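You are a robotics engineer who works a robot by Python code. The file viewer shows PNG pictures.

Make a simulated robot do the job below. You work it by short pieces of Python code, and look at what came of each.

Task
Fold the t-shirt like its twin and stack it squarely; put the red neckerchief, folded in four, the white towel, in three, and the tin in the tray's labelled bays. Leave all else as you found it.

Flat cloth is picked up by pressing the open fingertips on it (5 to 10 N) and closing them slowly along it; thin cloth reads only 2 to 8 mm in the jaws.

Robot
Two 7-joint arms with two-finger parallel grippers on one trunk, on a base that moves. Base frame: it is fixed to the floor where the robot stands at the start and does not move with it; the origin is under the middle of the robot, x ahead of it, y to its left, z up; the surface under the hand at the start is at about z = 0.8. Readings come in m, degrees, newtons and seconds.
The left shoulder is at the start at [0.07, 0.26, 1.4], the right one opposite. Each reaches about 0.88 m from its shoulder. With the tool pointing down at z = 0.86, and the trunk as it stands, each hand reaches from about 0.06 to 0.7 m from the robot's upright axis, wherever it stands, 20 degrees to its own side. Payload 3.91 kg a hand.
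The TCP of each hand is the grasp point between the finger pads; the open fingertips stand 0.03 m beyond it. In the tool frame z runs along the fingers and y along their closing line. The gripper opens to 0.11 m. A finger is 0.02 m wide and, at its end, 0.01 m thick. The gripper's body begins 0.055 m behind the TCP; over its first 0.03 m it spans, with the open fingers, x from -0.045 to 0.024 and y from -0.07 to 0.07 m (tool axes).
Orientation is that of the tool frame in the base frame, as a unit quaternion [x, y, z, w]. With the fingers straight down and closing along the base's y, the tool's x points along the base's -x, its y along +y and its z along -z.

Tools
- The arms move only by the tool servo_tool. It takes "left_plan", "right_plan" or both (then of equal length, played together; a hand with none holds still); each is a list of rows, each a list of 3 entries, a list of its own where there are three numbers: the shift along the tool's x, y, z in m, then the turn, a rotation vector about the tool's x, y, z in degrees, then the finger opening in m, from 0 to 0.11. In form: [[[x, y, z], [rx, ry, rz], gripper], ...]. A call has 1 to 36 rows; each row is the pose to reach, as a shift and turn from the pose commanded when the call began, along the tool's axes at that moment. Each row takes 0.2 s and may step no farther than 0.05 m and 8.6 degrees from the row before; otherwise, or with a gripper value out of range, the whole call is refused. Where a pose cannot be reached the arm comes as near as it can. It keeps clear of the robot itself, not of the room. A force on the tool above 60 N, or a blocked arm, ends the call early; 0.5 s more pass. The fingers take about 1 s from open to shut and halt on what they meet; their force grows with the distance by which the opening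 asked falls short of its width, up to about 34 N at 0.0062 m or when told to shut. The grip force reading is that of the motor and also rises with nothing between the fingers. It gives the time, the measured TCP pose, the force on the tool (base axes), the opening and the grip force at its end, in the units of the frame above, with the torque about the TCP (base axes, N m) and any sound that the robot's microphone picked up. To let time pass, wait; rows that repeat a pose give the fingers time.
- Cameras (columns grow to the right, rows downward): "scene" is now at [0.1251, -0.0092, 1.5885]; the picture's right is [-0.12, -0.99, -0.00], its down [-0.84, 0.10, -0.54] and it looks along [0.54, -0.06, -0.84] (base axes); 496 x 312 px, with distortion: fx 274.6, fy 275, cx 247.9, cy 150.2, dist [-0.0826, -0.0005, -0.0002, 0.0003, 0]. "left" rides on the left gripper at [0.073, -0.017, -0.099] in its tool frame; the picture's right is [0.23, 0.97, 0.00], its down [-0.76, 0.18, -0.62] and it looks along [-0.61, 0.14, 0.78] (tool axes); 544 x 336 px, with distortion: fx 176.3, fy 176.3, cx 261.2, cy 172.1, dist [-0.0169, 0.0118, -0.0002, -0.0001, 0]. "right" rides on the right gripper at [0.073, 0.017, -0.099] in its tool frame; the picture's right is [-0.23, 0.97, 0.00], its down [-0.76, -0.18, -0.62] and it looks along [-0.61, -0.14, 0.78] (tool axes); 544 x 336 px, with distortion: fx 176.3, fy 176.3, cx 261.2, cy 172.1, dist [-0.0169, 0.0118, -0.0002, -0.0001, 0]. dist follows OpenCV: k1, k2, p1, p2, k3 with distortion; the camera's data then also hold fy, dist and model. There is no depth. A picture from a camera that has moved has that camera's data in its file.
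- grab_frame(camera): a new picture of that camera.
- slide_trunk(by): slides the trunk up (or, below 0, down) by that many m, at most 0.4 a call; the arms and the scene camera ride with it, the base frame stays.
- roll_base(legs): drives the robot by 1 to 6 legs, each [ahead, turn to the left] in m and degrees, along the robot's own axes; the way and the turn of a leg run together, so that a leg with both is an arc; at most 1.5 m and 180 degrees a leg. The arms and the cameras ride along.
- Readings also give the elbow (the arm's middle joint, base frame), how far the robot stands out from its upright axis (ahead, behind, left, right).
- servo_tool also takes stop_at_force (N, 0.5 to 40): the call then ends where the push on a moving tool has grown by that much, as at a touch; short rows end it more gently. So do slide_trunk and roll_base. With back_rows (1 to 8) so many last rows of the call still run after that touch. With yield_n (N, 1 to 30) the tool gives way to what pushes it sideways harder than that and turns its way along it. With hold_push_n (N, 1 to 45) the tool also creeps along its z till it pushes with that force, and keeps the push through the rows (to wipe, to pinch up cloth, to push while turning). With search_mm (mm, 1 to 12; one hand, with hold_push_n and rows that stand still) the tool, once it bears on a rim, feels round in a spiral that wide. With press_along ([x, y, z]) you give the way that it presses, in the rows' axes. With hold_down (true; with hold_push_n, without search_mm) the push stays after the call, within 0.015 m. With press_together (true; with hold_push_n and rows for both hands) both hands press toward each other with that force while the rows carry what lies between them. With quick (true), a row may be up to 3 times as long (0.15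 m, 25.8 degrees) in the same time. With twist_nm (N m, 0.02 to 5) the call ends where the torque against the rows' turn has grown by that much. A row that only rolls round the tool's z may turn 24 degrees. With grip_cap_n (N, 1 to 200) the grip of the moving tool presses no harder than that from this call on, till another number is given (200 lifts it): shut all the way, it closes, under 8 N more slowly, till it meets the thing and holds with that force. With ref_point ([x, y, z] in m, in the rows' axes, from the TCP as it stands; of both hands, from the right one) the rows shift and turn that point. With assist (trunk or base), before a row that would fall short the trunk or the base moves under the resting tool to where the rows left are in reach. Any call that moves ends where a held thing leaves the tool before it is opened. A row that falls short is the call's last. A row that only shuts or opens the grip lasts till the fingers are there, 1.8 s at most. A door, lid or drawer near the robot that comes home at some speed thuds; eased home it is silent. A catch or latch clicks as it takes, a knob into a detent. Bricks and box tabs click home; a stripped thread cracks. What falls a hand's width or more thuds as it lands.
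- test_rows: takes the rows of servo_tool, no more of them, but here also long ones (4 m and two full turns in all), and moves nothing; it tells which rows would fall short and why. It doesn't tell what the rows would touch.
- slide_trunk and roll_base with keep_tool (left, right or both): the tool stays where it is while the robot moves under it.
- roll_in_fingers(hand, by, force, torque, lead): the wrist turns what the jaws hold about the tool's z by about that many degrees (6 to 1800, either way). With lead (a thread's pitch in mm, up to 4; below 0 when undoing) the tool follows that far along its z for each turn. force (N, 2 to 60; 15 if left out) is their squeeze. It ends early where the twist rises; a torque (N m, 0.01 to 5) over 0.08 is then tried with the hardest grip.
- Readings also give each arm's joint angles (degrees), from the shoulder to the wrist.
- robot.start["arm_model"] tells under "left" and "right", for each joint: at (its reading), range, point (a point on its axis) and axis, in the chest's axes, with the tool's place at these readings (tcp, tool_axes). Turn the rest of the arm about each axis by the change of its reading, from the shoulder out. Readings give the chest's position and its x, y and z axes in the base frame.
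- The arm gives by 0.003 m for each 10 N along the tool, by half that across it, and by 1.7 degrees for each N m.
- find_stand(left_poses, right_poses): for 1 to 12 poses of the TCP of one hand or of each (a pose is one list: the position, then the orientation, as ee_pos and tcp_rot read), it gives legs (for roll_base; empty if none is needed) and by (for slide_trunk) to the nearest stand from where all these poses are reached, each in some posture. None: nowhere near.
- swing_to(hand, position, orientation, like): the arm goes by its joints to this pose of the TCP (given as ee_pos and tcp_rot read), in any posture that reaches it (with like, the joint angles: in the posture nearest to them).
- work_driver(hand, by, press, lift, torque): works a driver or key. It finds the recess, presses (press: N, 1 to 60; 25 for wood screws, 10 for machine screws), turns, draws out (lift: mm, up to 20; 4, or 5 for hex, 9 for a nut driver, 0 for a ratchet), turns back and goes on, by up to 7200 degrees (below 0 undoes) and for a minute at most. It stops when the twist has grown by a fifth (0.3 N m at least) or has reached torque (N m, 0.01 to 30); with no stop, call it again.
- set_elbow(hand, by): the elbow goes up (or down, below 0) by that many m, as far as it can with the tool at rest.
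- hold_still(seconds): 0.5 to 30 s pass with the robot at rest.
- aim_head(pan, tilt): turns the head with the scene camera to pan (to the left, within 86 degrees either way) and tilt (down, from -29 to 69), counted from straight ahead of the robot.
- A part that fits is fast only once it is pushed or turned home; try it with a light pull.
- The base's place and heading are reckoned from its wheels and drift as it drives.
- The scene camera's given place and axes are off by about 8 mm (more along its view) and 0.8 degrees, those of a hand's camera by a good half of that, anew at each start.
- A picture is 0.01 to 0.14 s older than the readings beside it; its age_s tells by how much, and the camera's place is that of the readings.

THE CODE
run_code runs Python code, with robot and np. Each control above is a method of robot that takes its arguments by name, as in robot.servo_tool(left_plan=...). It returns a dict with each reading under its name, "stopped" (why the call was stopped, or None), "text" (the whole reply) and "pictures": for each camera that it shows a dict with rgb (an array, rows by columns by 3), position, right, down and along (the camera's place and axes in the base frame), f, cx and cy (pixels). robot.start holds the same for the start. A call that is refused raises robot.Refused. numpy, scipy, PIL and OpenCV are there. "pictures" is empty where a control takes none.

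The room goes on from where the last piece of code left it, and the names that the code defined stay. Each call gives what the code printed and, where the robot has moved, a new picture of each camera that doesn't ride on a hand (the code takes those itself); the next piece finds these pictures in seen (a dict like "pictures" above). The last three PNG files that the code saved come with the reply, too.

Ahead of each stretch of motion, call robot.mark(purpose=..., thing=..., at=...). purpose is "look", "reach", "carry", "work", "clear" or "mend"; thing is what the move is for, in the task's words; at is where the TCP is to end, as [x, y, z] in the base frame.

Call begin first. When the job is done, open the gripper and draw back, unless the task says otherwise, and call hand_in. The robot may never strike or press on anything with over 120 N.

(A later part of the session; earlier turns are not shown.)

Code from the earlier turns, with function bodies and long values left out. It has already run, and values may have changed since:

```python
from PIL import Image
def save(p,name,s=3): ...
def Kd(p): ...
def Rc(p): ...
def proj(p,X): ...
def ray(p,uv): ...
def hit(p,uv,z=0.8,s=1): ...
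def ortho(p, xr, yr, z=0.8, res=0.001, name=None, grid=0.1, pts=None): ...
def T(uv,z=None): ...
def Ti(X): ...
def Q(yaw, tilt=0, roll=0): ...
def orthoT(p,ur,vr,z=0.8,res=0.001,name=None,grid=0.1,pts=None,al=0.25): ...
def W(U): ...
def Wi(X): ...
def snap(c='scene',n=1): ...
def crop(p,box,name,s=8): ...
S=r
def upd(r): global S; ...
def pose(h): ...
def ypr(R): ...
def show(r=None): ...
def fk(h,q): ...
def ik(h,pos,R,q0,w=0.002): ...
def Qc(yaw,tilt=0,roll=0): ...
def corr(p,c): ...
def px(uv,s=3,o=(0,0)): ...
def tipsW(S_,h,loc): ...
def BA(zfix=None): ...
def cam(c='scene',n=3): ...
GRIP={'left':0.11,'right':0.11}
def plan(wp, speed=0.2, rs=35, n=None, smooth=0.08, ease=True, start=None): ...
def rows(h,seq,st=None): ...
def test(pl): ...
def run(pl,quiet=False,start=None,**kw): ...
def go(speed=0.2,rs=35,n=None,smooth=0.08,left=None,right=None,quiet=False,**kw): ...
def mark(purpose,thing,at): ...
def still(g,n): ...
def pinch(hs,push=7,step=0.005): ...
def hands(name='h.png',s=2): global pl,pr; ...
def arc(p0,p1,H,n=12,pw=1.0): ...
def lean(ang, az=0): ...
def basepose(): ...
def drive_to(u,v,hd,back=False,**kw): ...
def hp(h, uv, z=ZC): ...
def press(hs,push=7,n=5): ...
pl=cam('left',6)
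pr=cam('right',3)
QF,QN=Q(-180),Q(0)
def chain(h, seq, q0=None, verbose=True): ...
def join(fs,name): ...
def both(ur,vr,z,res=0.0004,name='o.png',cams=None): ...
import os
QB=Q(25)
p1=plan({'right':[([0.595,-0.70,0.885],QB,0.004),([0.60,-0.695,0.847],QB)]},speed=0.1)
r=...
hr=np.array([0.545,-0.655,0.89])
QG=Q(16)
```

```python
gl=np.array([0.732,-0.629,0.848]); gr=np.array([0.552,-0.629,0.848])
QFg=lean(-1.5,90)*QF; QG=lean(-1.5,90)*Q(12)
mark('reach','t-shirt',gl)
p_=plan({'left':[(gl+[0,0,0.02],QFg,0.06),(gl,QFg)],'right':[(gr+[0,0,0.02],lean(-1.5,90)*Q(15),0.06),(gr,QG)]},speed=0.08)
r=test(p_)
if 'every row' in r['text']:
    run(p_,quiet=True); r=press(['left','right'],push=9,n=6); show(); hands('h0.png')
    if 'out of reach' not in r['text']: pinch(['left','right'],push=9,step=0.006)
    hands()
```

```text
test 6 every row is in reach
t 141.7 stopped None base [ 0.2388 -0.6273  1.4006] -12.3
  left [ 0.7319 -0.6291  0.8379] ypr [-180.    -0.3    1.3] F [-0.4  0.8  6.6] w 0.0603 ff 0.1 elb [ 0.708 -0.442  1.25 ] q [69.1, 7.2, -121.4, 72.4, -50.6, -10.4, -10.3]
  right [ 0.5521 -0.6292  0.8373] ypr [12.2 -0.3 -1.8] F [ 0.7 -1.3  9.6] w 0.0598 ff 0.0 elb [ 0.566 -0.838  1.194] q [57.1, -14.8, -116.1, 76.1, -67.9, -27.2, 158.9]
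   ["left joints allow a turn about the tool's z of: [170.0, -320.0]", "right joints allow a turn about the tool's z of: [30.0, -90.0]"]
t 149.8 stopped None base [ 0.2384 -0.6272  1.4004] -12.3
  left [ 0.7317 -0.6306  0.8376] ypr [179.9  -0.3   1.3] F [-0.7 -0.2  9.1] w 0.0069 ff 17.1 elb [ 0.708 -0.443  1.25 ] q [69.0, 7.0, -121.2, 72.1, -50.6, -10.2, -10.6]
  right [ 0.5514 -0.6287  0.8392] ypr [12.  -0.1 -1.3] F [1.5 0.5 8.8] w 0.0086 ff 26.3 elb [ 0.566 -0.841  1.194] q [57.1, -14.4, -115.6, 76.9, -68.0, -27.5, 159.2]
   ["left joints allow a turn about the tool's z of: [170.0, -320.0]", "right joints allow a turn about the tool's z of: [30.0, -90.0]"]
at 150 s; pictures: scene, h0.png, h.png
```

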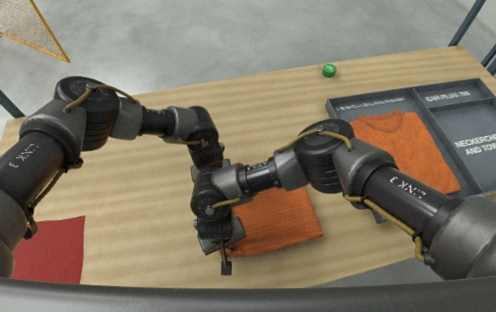

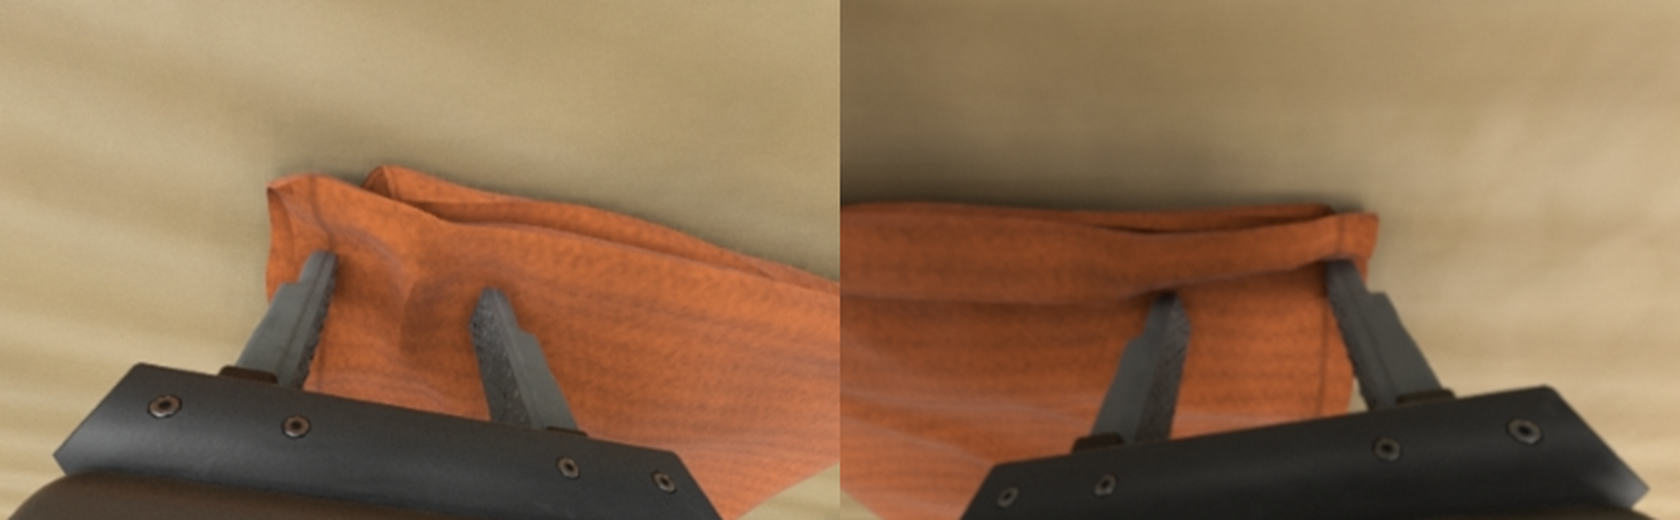

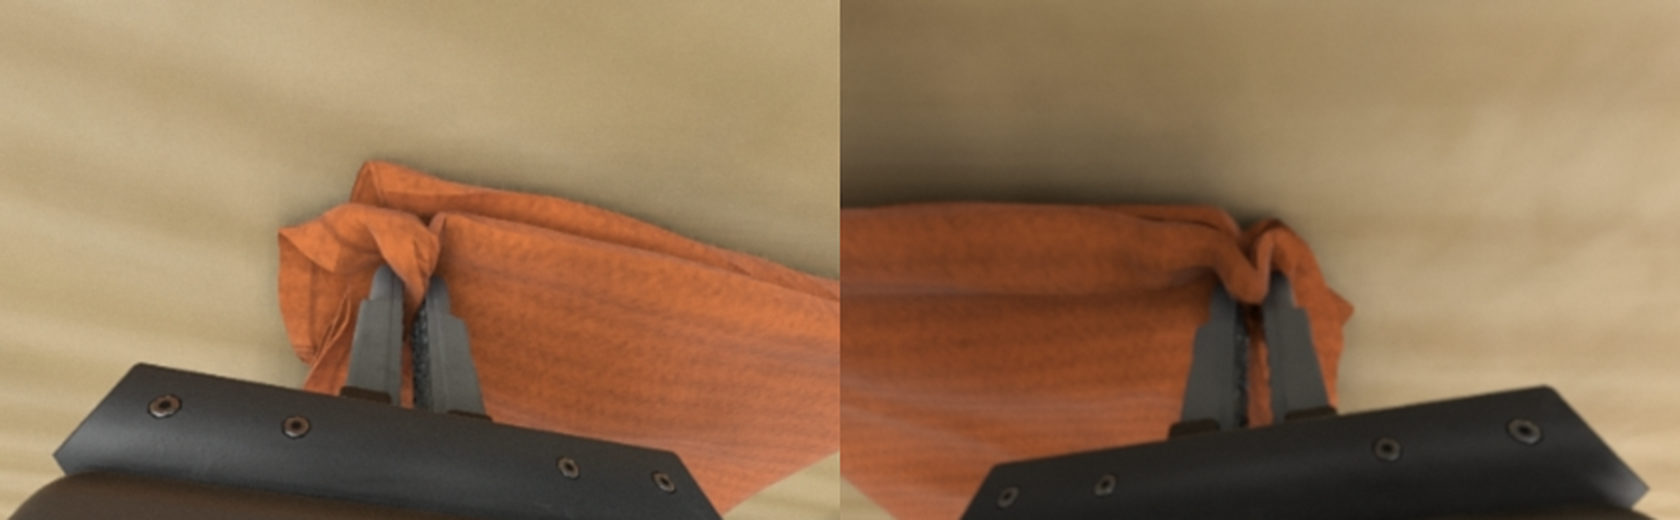

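```python
a,_=pose('left'); b,_=pose('right')
mark('carry','t-shirt',a+[0,-0.004,0.04])
go(left=[(a+[0,-0.004,0.04],QF)],right=[(b+[0,-0.004,0.04],Q(16))],speed=0.08)
hands(); ps=cam(); crop(ps,(150,130,350,290),'c.png',6)
```

```text
t 151.2 stopped None base [ 0.24   -0.6272  1.3997] -12.3
  left [ 0.7321 -0.6329  0.8745] ypr [-179.7    0.1    0.3] F [-0.  -0.1 -0.3] w 0.0067 ff 15.9 elb [ 0.718 -0.439  1.274] q [72.8, 8.0, -118.9, 78.1, -55.8, -10.4, -6.1]
  right [ 0.5526 -0.6338  0.8751] ypr [16.1 -0.5 -0.3] F [ 0.6 -0.2 -0.5] w 0.0084 ff 24.8 elb [ 0.578 -0.856  1.208] q [59.9, -12.3, -111.0, 84.5, -73.6, -27.6, 160.0]
   ["left joints allow a turn about the tool's z of: [180.0, -200.0]", "right joints allow a turn about the tool's z of: [10.0, -340.0]"]
at 151 s; pictures: scene, h.png, c.png
```

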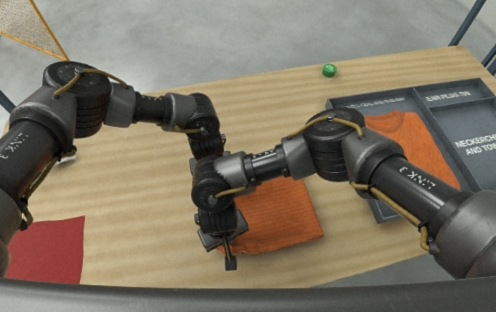

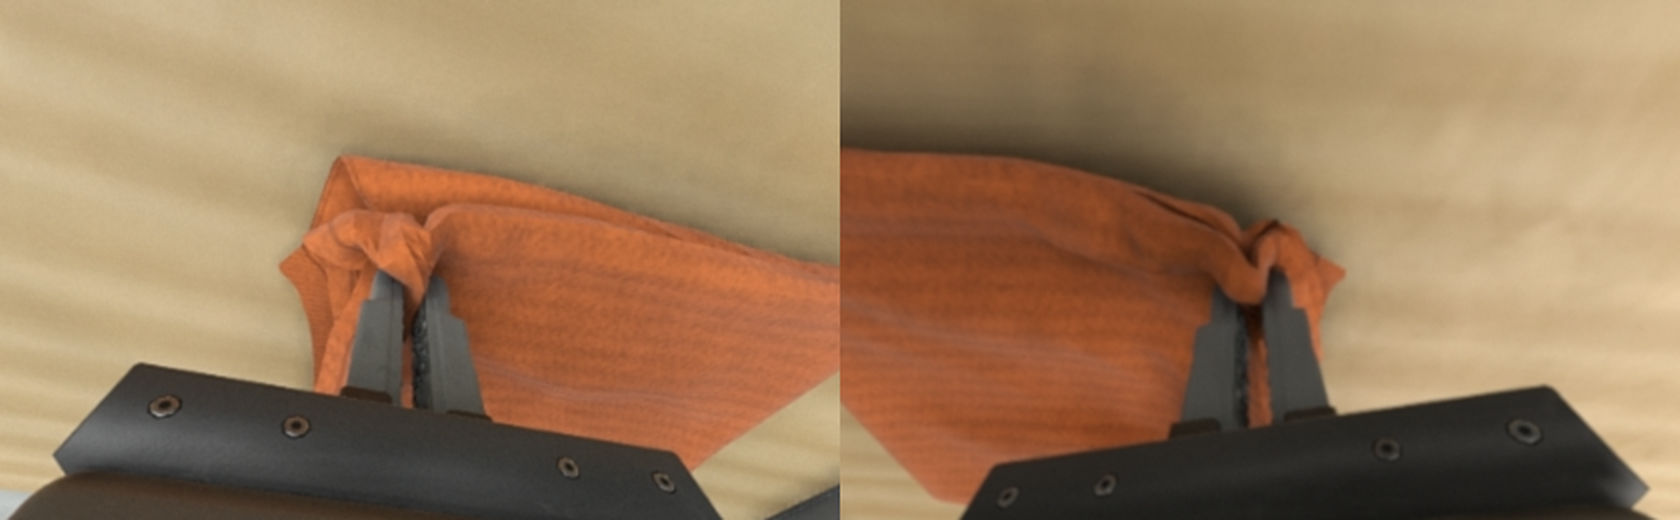

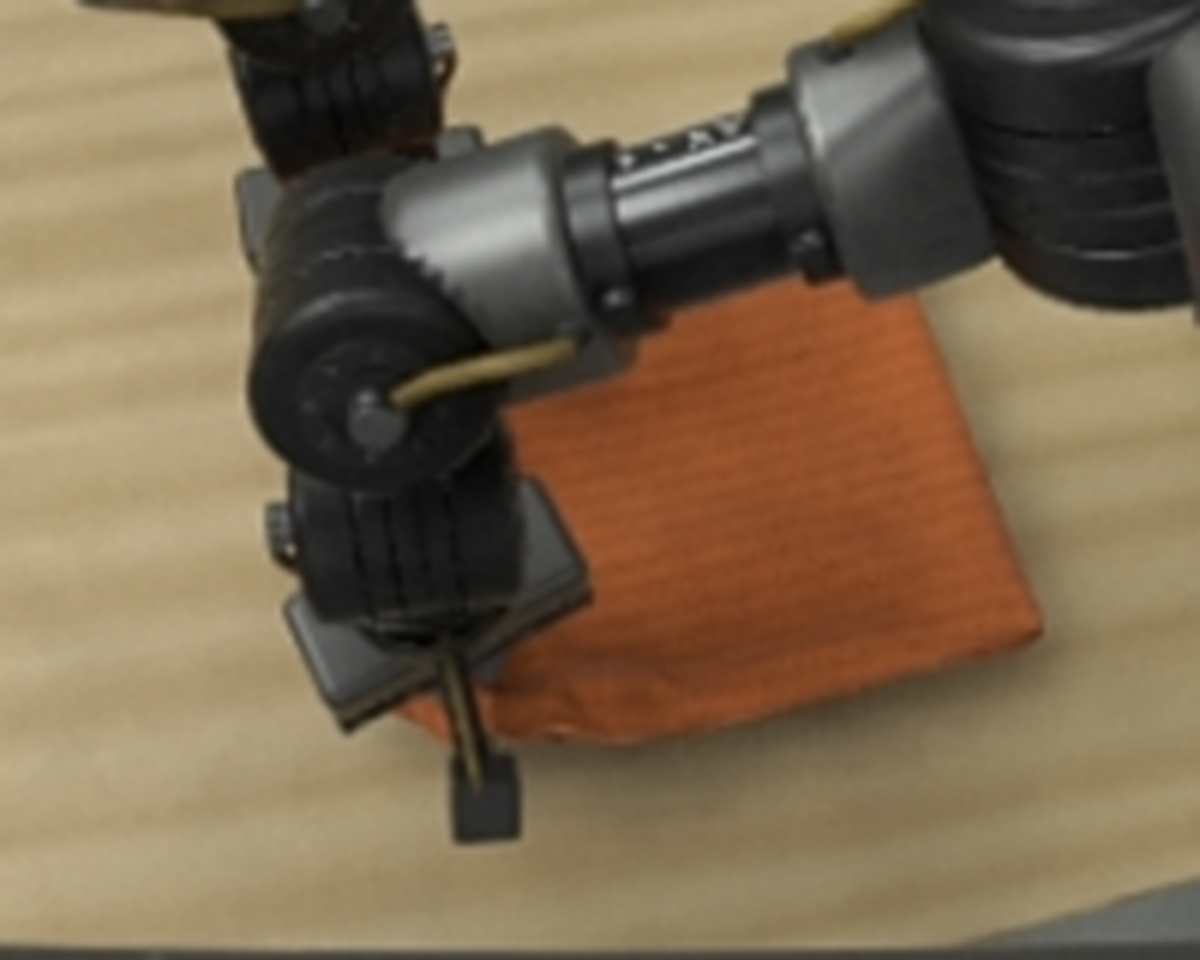

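```python
mark('mend','t-shirt',[0.732,-0.629,0.84])
go(left=[([0.732,-0.629,0.8405],QF)],right=[([0.552,-0.629,0.841],Q(12))],speed=0.08,quiet=True)
gs=np.linspace(0.016,0.06,5)
upd(robot.servo_tool(left_plan=[[[0,0,0],[0,0,0],float(g)] for g in gs],right_plan=[[[0,0,0],[0,0,0],float(g)] for g in gs])); GRIP.update(left=0.06,right=0.06); show()
go(left=[([0.732,-0.625,0.86],QF),([0.732,-0.605,0.89],QF)],right=[([0.552,-0.627,0.86],Q(16)),([0.552,-0.615,0.89],Q(24))],speed=0.1)
hands(); both((0.48,0.82),(-0.80,-0.52),0.81)
```

```text
t 169.0 stopped None base [ 0.2398 -0.6269  1.3997] -12.3
  left [ 0.7318 -0.6287  0.841 ] ypr [179.9   0.1  -0. ] F [0.  0.7 1.4] w 0.0598 ff 0.0 elb [ 0.708 -0.445  1.251] q [69.2, 6.7, -120.5, 72.1, -52.9, -10.2, -10.0]
  right [ 0.5517 -0.6288  0.8412] ypr [12.   0.2  0.3] F [0.  1.  0.8] w 0.0601 ff 0.1 elb [ 0.564 -0.854  1.186] q [55.9, -12.3, -112.4, 78.5, -68.5, -29.7, 157.3]
   ["left joints allow a turn about the tool's z of: [180.0, -320.0]", "right joints allow a turn about the tool's z of: [30.0, -110.0]"]
t 170.5 stopped None base [ 0.24   -0.627   1.3999] -12.3
  left [ 0.7325 -0.605   0.8894] ypr [179.9   0.1  -0.1] F [ 0.2 -0.1  0. ] w 0.0601 ff 0.1 elb [ 0.725 -0.411  1.285] q [74.5, 12.5, -118.3, 84.1, -57.1, -11.9, -5.8]
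  right [ 0.5519 -0.6141  0.8901] ypr [23.9 -0.1 -0.3] F [-0.1  0.  -0.2] w 0.0603 ff 0.2 elb [ 0.582 -0.837  1.22 ] q [61.6, -15.4, -111.2, 84.5, -74.6, -26.1, 155.3]
   ["left joints allow a turn about the tool's z of: [180.0, -190.0]", "right joints allow a turn about the tool's z of: [20.0, -330.0]"]
at 171 s; pictures: scene, h.png, o.png
```

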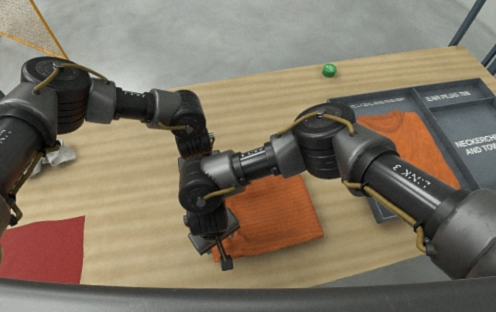

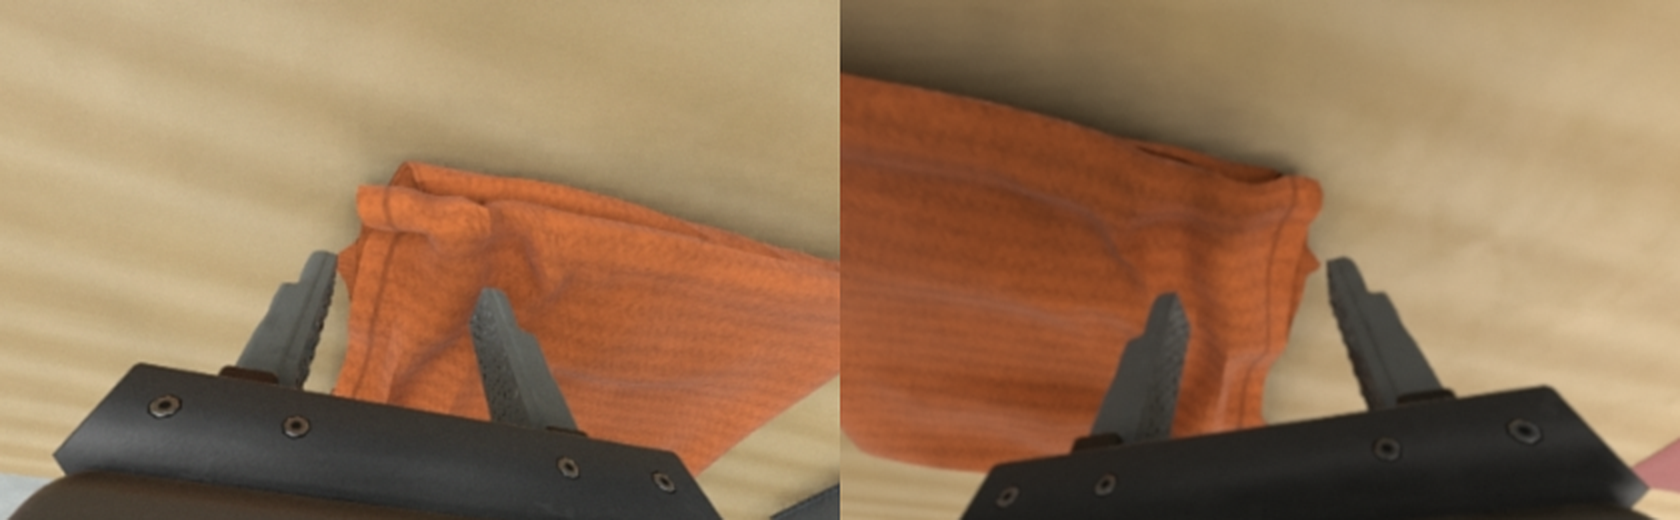

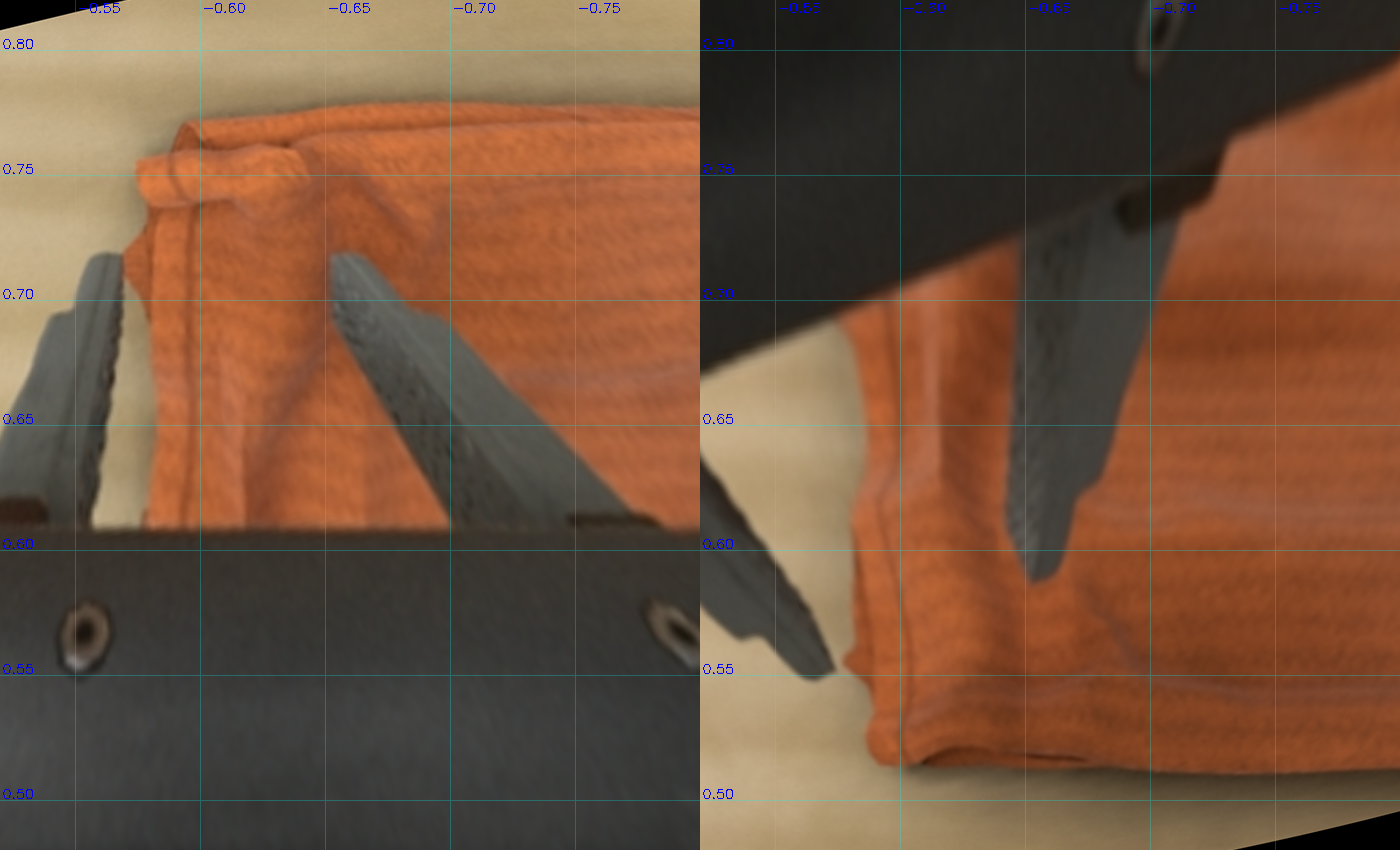

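```python
def stop_pose(edge,az,yaw,w,t,z_in,w0,amax=13):
    # edge: (u,v) of the outer pad at the start; az: outward direction (deg); inner fingertip kept at height z_in
    al=min(np.arcsin(min(1,t/(w+0.007))),np.radians(amax))
    d=np.array([np.cos(np.radians(az)),np.sin(np.radians(az)),0]); n=np.array([0,0,1.])
    zt=-np.cos(al)*n-np.sin(al)*d; e=np.cos(al)*d-np.sin(al)*n
    mid=np.array([edge[0],edge[1],0])-d*w0/2
    I=mid-d*w/2*np.cos(al)+n*z_in
    return I-0.03*zt+w/2*e, lean(np.degrees(al),az+180)*Q(yaw), w
EL=dict(edge=(0.735,-0.571),az=88,yaw=-182); ER=dict(edge=(0.534,-0.579),az=114,yaw=24)
for hd in (-12.3,-3,3):
  for h,E in (('left',EL),('right',ER)):
    chain(h,[stop_pose(**E,w=w,t=0.0075,z_in=0.8085,w0=0.06)[:2]+((0.24,-0.627,hd,1.40),) for w in (0.06,0.01)])
```

```text
l [ 0.734 -0.598  0.835] -12.3 [  68.   15. -121.   78.  -44.  -12.  -17.] err 0.000 0.0 elb [ 0.71 -0.39  1.25]
l [ 0.734 -0.594  0.837] -12.3 [  68.   20. -120.   81.  -37.  -11.  -21.] err 0.000 0.0 elb [ 0.71 -0.36  1.25]
r [ 0.545 -0.603  0.835] -12.3 [  55.  -22. -119.   70.  -72.  -28.  151.] err 0.000 0.0 elb [ 0.55 -0.79  1.19]
r [ 0.543 -0.6    0.837] -12.3 [  47.  -22. -107.   62.  -83.  -43.  146.] err 0.005 1.2 elb [ 0.52 -0.78  1.16]
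l [ 0.734 -0.598  0.835] -3 [  69.    3. -122.   67.  -46.   -5.  -22.] err 0.000 0.0 elb [ 0.67 -0.4   1.25]
l [ 0.734 -0.594  0.837] -3 [  68.    8. -121.   70.  -40.   -5.  -25.] err 0.000 0.0 elb [ 0.67 -0.36  1.24]
r [ 0.545 -0.603  0.835] -3 [  56.  -14. -116.   78.  -73.  -31.  160.] err 0.000 0.0 elb [ 0.59 -0.79  1.19]
r [ 0.543 -0.6    0.837] -3 [  55.  -20. -118.   72.  -79.  -31.  164.] err 0.000 0.0 elb [ 0.58 -0.75  1.19]
l [ 0.734 -0.598  0.835] 3 [  68.   -6. -124.   58.  -46.   -0.  -26.] err 0.000 0.0 elb [ 0.64 -0.41  1.24]
l [ 0.734 -0.594  0.837] 3 [  68.   -1. -122.   62.  -41.    0.  -28.] err 0.000 0.0 elb [ 0.64 -0.38  1.24]
r [ 0.545 -0.603  0.835] 3 [  56.   -9. -115.   83.  -74.  -33.  166.] err 0.000 0.0 elb [ 0.62 -0.78  1.18]
r [ 0.543 -0.6    0.837] 3 [  56.  -15. -117.   78.  -81.  -32.  171.] err 0.000 0.0 elb [ 0.6  -0.74  1.19]
at 171 s; pictures: none, as the robot has not moved
```

```python
mark('mend','t-shirt',[0.734,-0.598,0.835])
upd(robot.roll_base(legs=[[0,9.5]],keep_tool='both'))
sl=stop_pose(**EL,w=0.06,t=0.0075,z_in=0.8085,w0=0.06); sr=stop_pose(**ER,w=0.06,t=0.0075,z_in=0.8085,w0=0.06)
p_=plan({'left':[(sl[0]+[0,0.002,0.025],sl[1]),(sl[0]+[0,0,0.006],sl[1])],'right':[(sr[0]+[0,0.002,0.025],sr[1]),(sr[0]+[0,0,0.006],sr[1])]},speed=0.08)
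r=test(p_)
if 'every row' in r['text']:
    run(p_,quiet=True); r=press(['left','right'],push=9,n=6); show(); hands()
```

```text
test 6 every row is in reach
t 176.3 stopped None base [ 0.2389 -0.6271  1.401 ] -2.8000000000000007
  left [ 0.7338 -0.5983  0.8353] ypr [178.1   0.    6.7] F [-0.5  1.   6.1] w 0.0601 ff 0.0 elb [ 0.668 -0.396  1.245] q [68.1, 2.7, -121.3, 66.0, -46.1, -5.3, -23.0]
  right [ 0.5447 -0.6037  0.8342] ypr [23.9 -0.  -6.4] F [1.5 0.4 9.3] w 0.0598 ff 0.1 elb [ 0.592 -0.788  1.185] q [55.4, -13.7, -115.4, 77.6, -73.6, -31.7, 159.6]
   ["left joints allow a turn about the tool's z of: [160.0, -300.0]", "right joints allow a turn about the tool's z of: [20.0, -100.0]"]
at 176 s; pictures: scene, h.png
```

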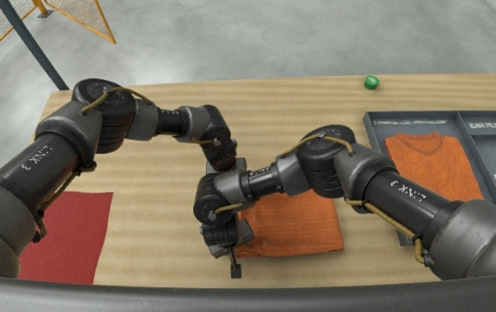

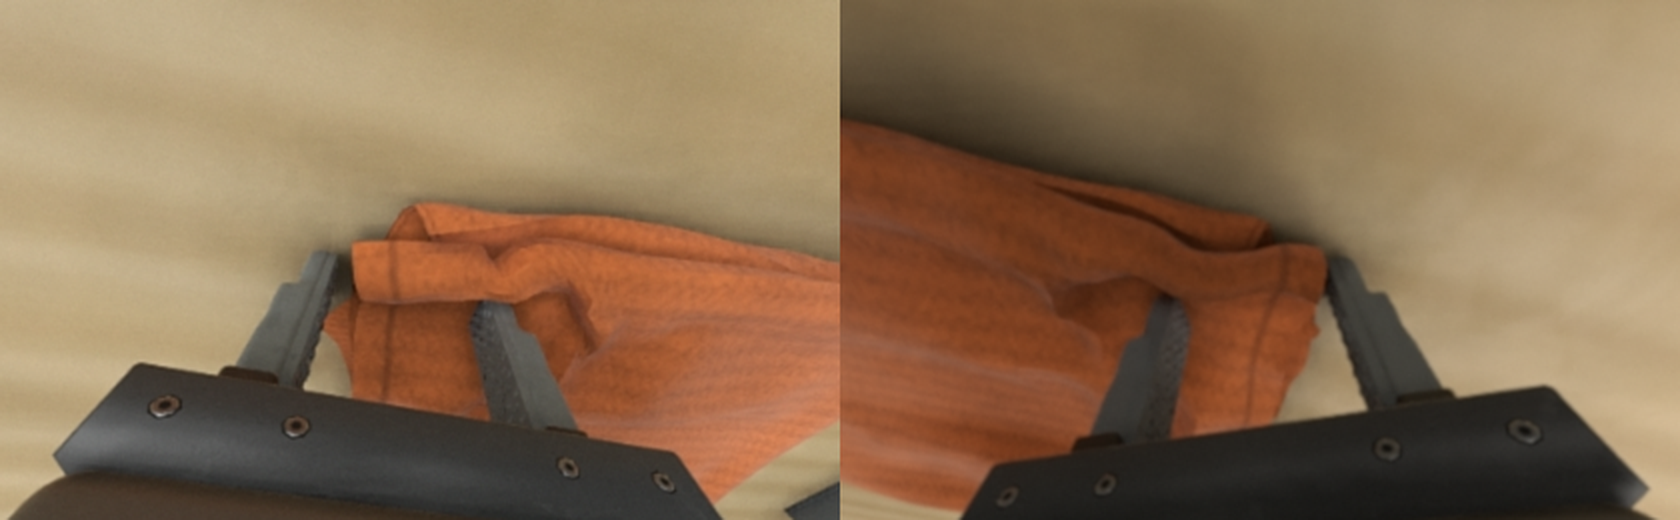

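```python
for h in ('left','right'):
    R=pose(h)[1]; F=R.inv().apply(S[h+'_wrist_force']); Tq=R.inv().apply(S[h+'_ft_torque']); print(h,F,Tq,'y of load',(Tq[0]+0.03*F[1])/F[2])
def stop_rows(E,ws,t,w0):
    p0,R0,_=stop_pose(**E,w=w0,t=t,z_in=0.8085,w0=w0)
    seq=[stop_pose(**E,w=max(w,0.012),t=t,z_in=0.8085,w0=w0)[:2]+(w,) for w in ws]
    return rows('left',seq,(p0,R0))
ws=[0.054,0.048,0.042,0.036,0.03,0.024,0.018,0.012,0,0]
upd(robot.servo_tool(left_plan=stop_rows(EL,ws,0.007,0.06),right_plan=stop_rows(ER,ws,0.007,0.06),hold_push_n=10)); GRIP.update(left=0.0,right=0.0); show(); hands()
```

```text
left [-0.5464 -0.273  -6.1739] [-0.1823 -0.0555  0.0137] y of load 0.030853708579520814
right [-1.5668 -1.2398 -9.2194] [ 0.0282 -0.0014  0.0002] y of load 0.000970266072980466
t 183.3 stopped None base [ 0.2384 -0.6276  1.4009] -2.8000000000000007
  left [ 0.7338 -0.5962  0.8345] ypr [178.2  -0.2  13.7] F [-0.3  0.1 10.7] w 0.0065 ff 17.0 elb [ 0.666 -0.364  1.24 ] q [67.1, 7.7, -119.8, 69.3, -39.4, -4.7, -26.6]
  right [ 0.5446 -0.6017  0.8346] ypr [ 24.   -0.1 -13.9] F [ 1.8 -2.2  9.7] w 0.0084 ff 23.7 elb [ 0.577 -0.751  1.186] q [54.1, -19.7, -117.5, 70.5, -80.3, -31.9, 163.0]
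   ["left joints allow a turn about the tool's z of: [160.0, -290.0]", "right joints allow a turn about the tool's z of: [10.0, -10.0]"]
at 183 s; pictures: scene, h.png
```

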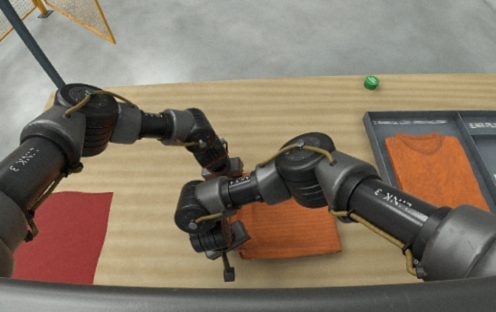

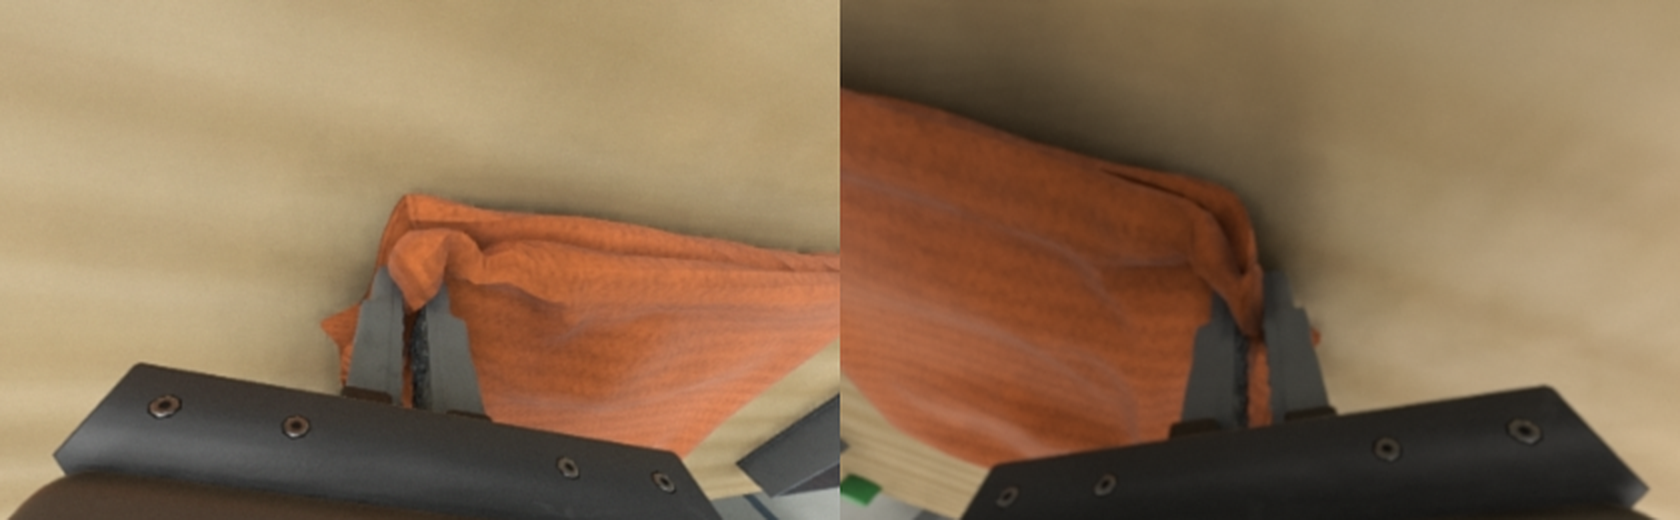

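```python
a,_=pose('left'); b,_=pose('right')
mark('mend','t-shirt',a+[0,-0.015,0.07])
go(left=[(a+[0,-0.015,0.07],Q(-180))],right=[(b+[0,-0.015,0.07],Q(26))],speed=0.08)
hands(); ps=cam(); crop(ps,(170,130,370,290),'c.png',6)
```

```text
t 185.1 stopped None base [ 0.2399 -0.6271  1.4001] -2.8000000000000007
  left [ 0.7343 -0.6107  0.9003] ypr [179.8   0.1  -0.2] F [-0.2  0.2 -0.1] w 0.0048 ff 34.0 elb [ 0.682 -0.42   1.289] q [75.1, -0.5, -118.1, 72.3, -59.5, -6.0, -12.5]
  right [ 0.5437 -0.6171  0.9011] ypr [26.1 -0.   0.3] F [ 0.4  0.1 -0.8] w 0.0076 ff 20.6 elb [ 0.627 -0.83   1.224] q [63.5, -7.3, -111.0, 96.6, -75.6, -28.1, 166.2]
   ["left joints allow a turn about the tool's z of: [170.0, -200.0]", "right joints allow a turn about the tool's z of: [10.0, -350.0]"]
at 185 s; pictures: scene, h.png, c.png
```

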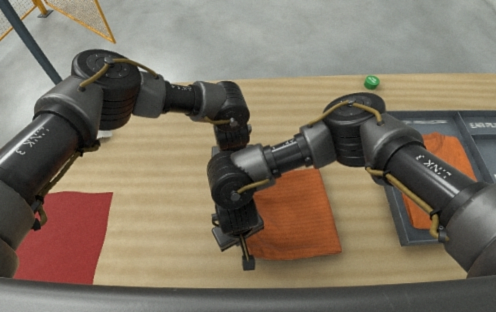

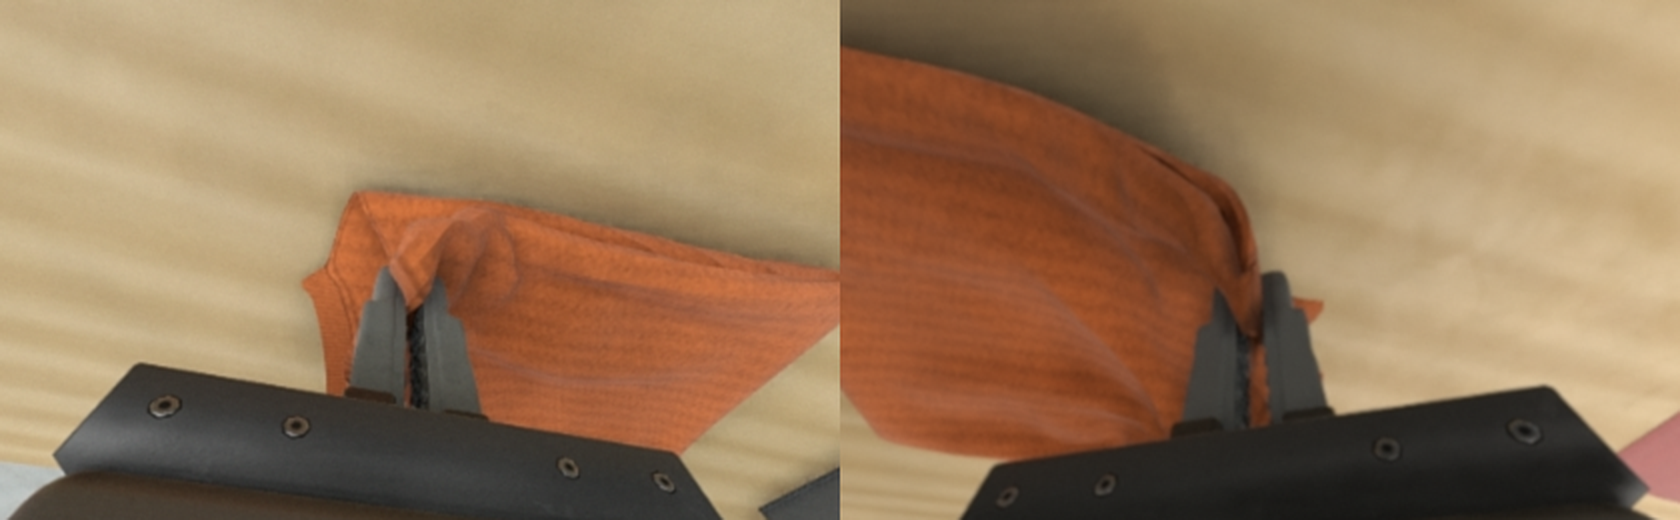

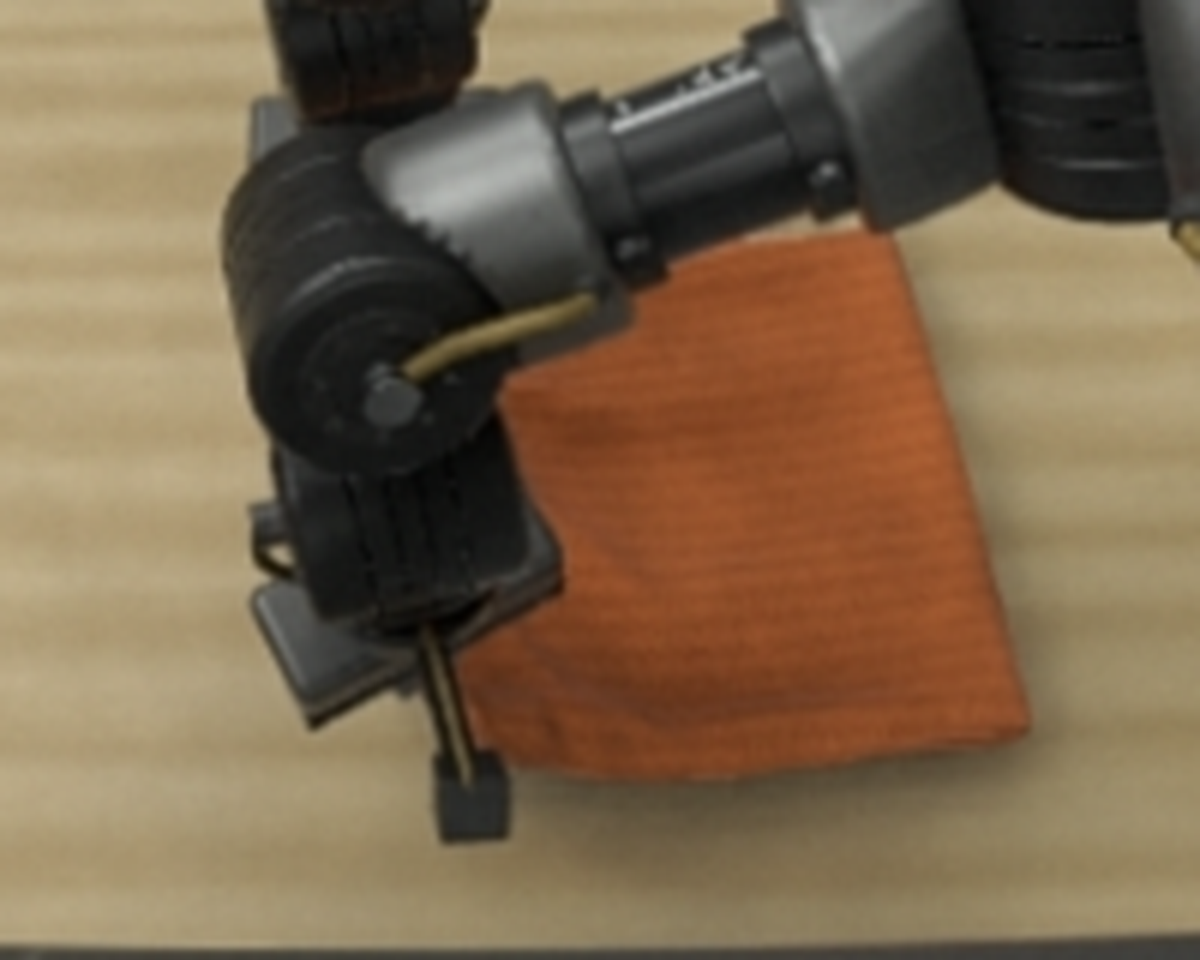

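```python
print(hp('left',[(355,194),(303,285)],0.806))
mark('mend','t-shirt',[0.738,-0.63,0.845])
go(left=[([0.738,-0.625,0.845],lean(10,270)*Q(-180))],right=[([0.545,-0.612,0.846],Q(24))],speed=0.08,quiet=True)
go(left=[([0.738,-0.625,0.845],lean(10,270)*Q(-180),0.035),([0.74,-0.595,0.846],lean(10,270)*Q(-185),0.06),([0.745,-0.595,0.885],lean(8,270)*Q(-195))],speed=0.06)
hands(); both((0.6,0.82),(-0.74,-0.5),0.808,res=0.0003,cams=[pl])
```

```text
[[ 0.749  -0.578   0.806 ]
 [ 0.6881 -0.5545  0.806 ]]
t 189.6 stopped None base [ 0.2398 -0.6271  1.4015] -2.8000000000000007
  left [ 0.7441 -0.5958  0.8844] ypr [165.2  -2.2   7.8] F [ 0.1 -0.1  0.1] w 0.0603 ff 0.1 elb [ 0.685 -0.38   1.288] q [75.1, 5.4, -122.2, 75.1, -46.3, -4.3, -30.8]
  right [ 0.5455 -0.6118  0.846 ] ypr [24.2 -0.   0.3] F [0.3 0.4 1.1] w 0.0076 ff 20.0 elb [ 0.607 -0.828  1.192] q [57.6, -7.7, -113.9, 85.6, -68.2, -30.4, 157.1]
   ["left joints allow a turn about the tool's z of: [150.0, -240.0]"]
at 190 s; pictures: scene, h.png, o.png
```

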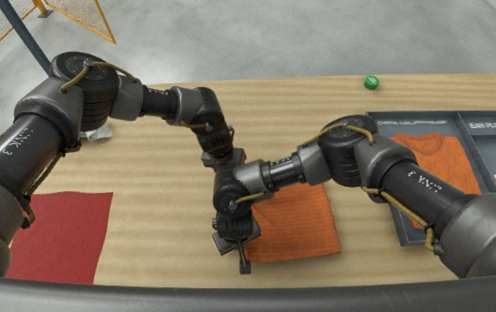

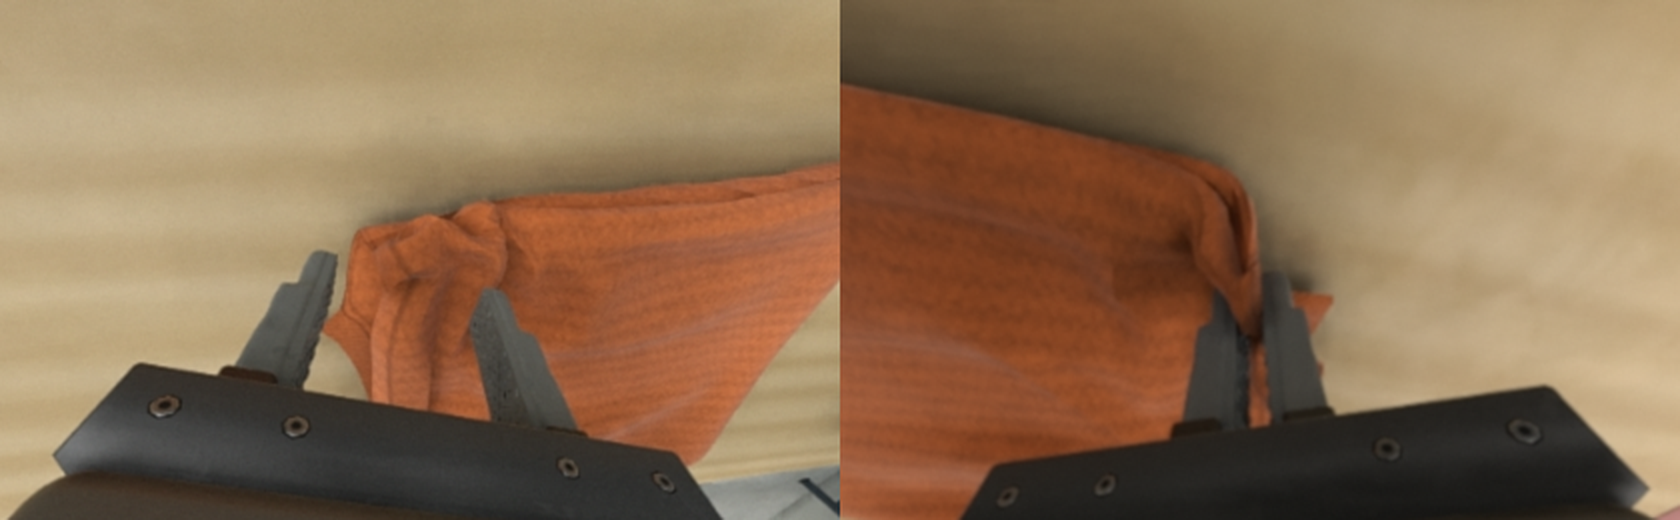

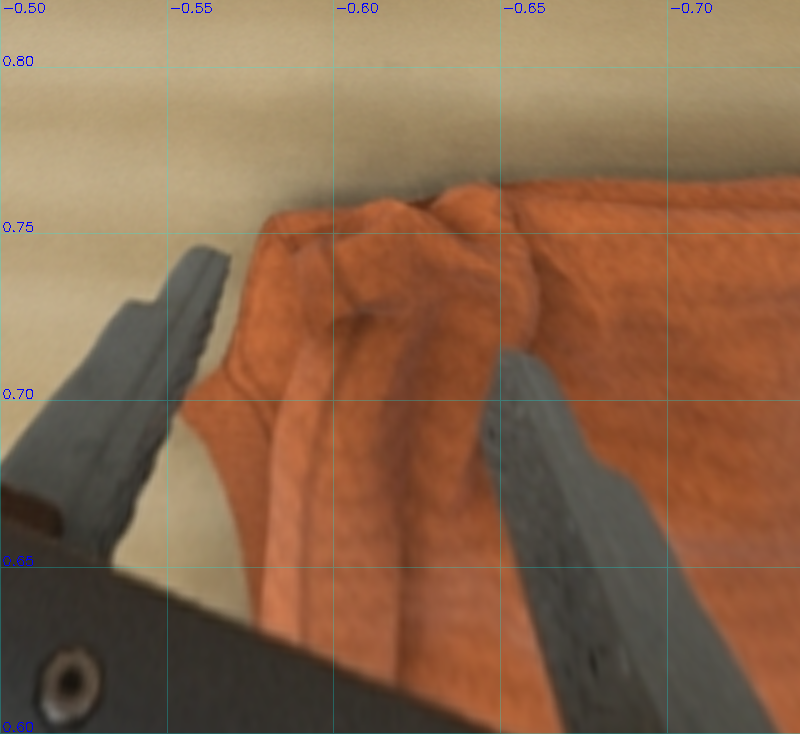

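```python
def scoop_pose(I,az,yaw,w,t,amax=16):
    al=min(np.arcsin(min(1,t/(w+0.007))),np.radians(amax))
    d=np.array([np.cos(np.radians(az)),np.sin(np.radians(az)),0]); n=np.array([0,0,1.])
    zt=-np.cos(al)*n-np.sin(al)*d; e=np.cos(al)*d-np.sin(al)*n
    return np.array(I)-0.03*zt+w/2*e, lean(np.degrees(al),az+180)*Q(yaw), w
def loady(h):
    R=pose(h)[1]; F=R.inv().apply(S[h+'_wrist_force']); Tq=R.inv().apply(S[h+'_ft_torque']); y=(Tq[0]+0.03*F[1])/F[2]; print(h,'F',F,'y of load',y); return y
IL=np.array([0.724,-0.626,0.809]); tL=0.0092
sl=scoop_pose(IL,77,-193,0.058,tL)
mark('mend','t-shirt',sl[0])
go(left=[(sl[0]+[0,0.002,0.02],sl[1],0.058),(sl[0]+[0,0,0.006],sl[1])],speed=0.08,quiet=True)
press(['left'],push=10,n=7); show(); loady('left'); hands()
```

```text
t 192.7 stopped None base [ 0.2388 -0.627   1.4015] -2.8000000000000007
  left [ 0.732  -0.5946  0.8352] ypr [167.   -0.2   8.2] F [-1.7  1.4 11.1] w 0.0571 ff 0.0 elb [ 0.67  -0.393  1.249] q [69.0, 3.3, -123.5, 66.6, -43.6, -2.4, -33.5]
  right [ 0.5451 -0.6118  0.8461] ypr [24.2  0.1  0.2] F [0.7 0.3 1.2] w 0.0076 ff 20.0 elb [ 0.607 -0.828  1.192] q [57.6, -7.7, -113.9, 85.6, -68.1, -30.5, 157.0]
   ["left joints allow a turn about the tool's z of: [150.0, -310.0]"]
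left F [ -1.979    0.5966 -11.135 ] y of load -0.006988456830934167
at 193 s; pictures: scene, h.png
```

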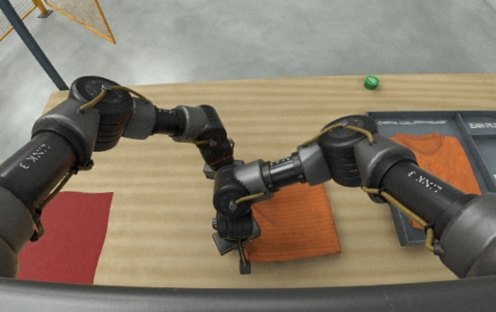

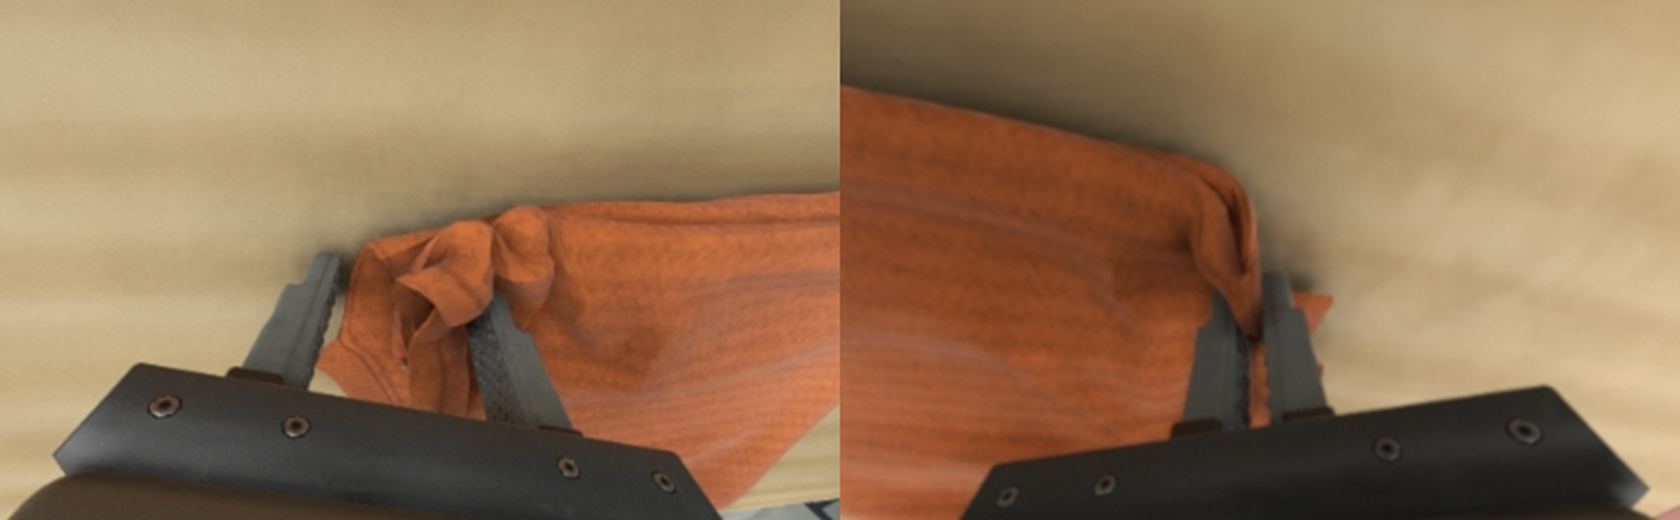

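```python
ws=[0.052,0.046,0.040,0.034,0.028,0.022,0.016,0.010,0,0]
st=scoop_pose(IL,77,-193,0.058,tL,22)[:2]
seq=[scoop_pose(IL,77,-193,max(w,0.01),tL+0.0003,22)[:2]+(w,) for w in ws]
upd(robot.servo_tool(left_plan=rows('left',seq,st),hold_push_n=11)); GRIP['left']=0.0; show(); loady('left'); hands('h0.png')
a,_=pose('left'); b,_=pose('right')
mark('carry','t-shirt',[0.728,-0.635,0.9])
go(left=[([0.73,-0.635,0.90],Q(-188))],right=[([0.543,-0.63,0.90],Q(26))],speed=0.08); hands()
```

```text
t 195.3 stopped None base [ 0.2385 -0.6272  1.4015] -2.8000000000000007
  left [ 0.7276 -0.6112  0.8363] ypr [167.   -0.1  21.9] F [-0.9  1.5 11.1] w 0.0105 ff 32.9 elb [ 0.663 -0.356  1.235] q [66.2, 9.0, -119.7, 67.7, -33.8, 3.7, -39.6]
  right [ 0.5445 -0.6116  0.8465] ypr [24.2  0.1  0.2] F [0.7 0.2 1.1] w 0.0076 ff 20.1 elb [ 0.607 -0.827  1.192] q [57.6, -7.7, -113.9, 85.7, -68.2, -30.5, 157.1]
   ["left joints allow a turn about the tool's z of: [150.0, -300.0]"]
left F [ -1.1561   2.9271 -10.7905] y of load 0.0015887425975445488
t 197.2 stopped None base [ 0.2399 -0.6272  1.4013] -2.8000000000000007
  left [ 0.7304 -0.6354  0.8961] ypr [172.1   0.3  -0.3] F [-1.  -0.1 -0.5] w 0.009 ff 27.7 elb [ 0.676 -0.446  1.287] q [74.6, -4.6, -119.6, 68.3, -58.7, -4.1, -19.2]
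  right [ 0.5438 -0.6292  0.8994] ypr [25.7 -0.1 -0.1] F [ 0.9  0.  -0.5] w 0.0073 ff 21.0 elb [ 0.631 -0.837  1.23 ] q [64.6, -6.3, -113.2, 98.1, -73.8, -27.6, 167.0]
   ["left joints allow a turn about the tool's z of: [170.0, -210.0]", "right joints allow a turn about the tool's z of: [0.0, -350.0]"]
at 200 s; pictures: scene, h0.png, h.png
```

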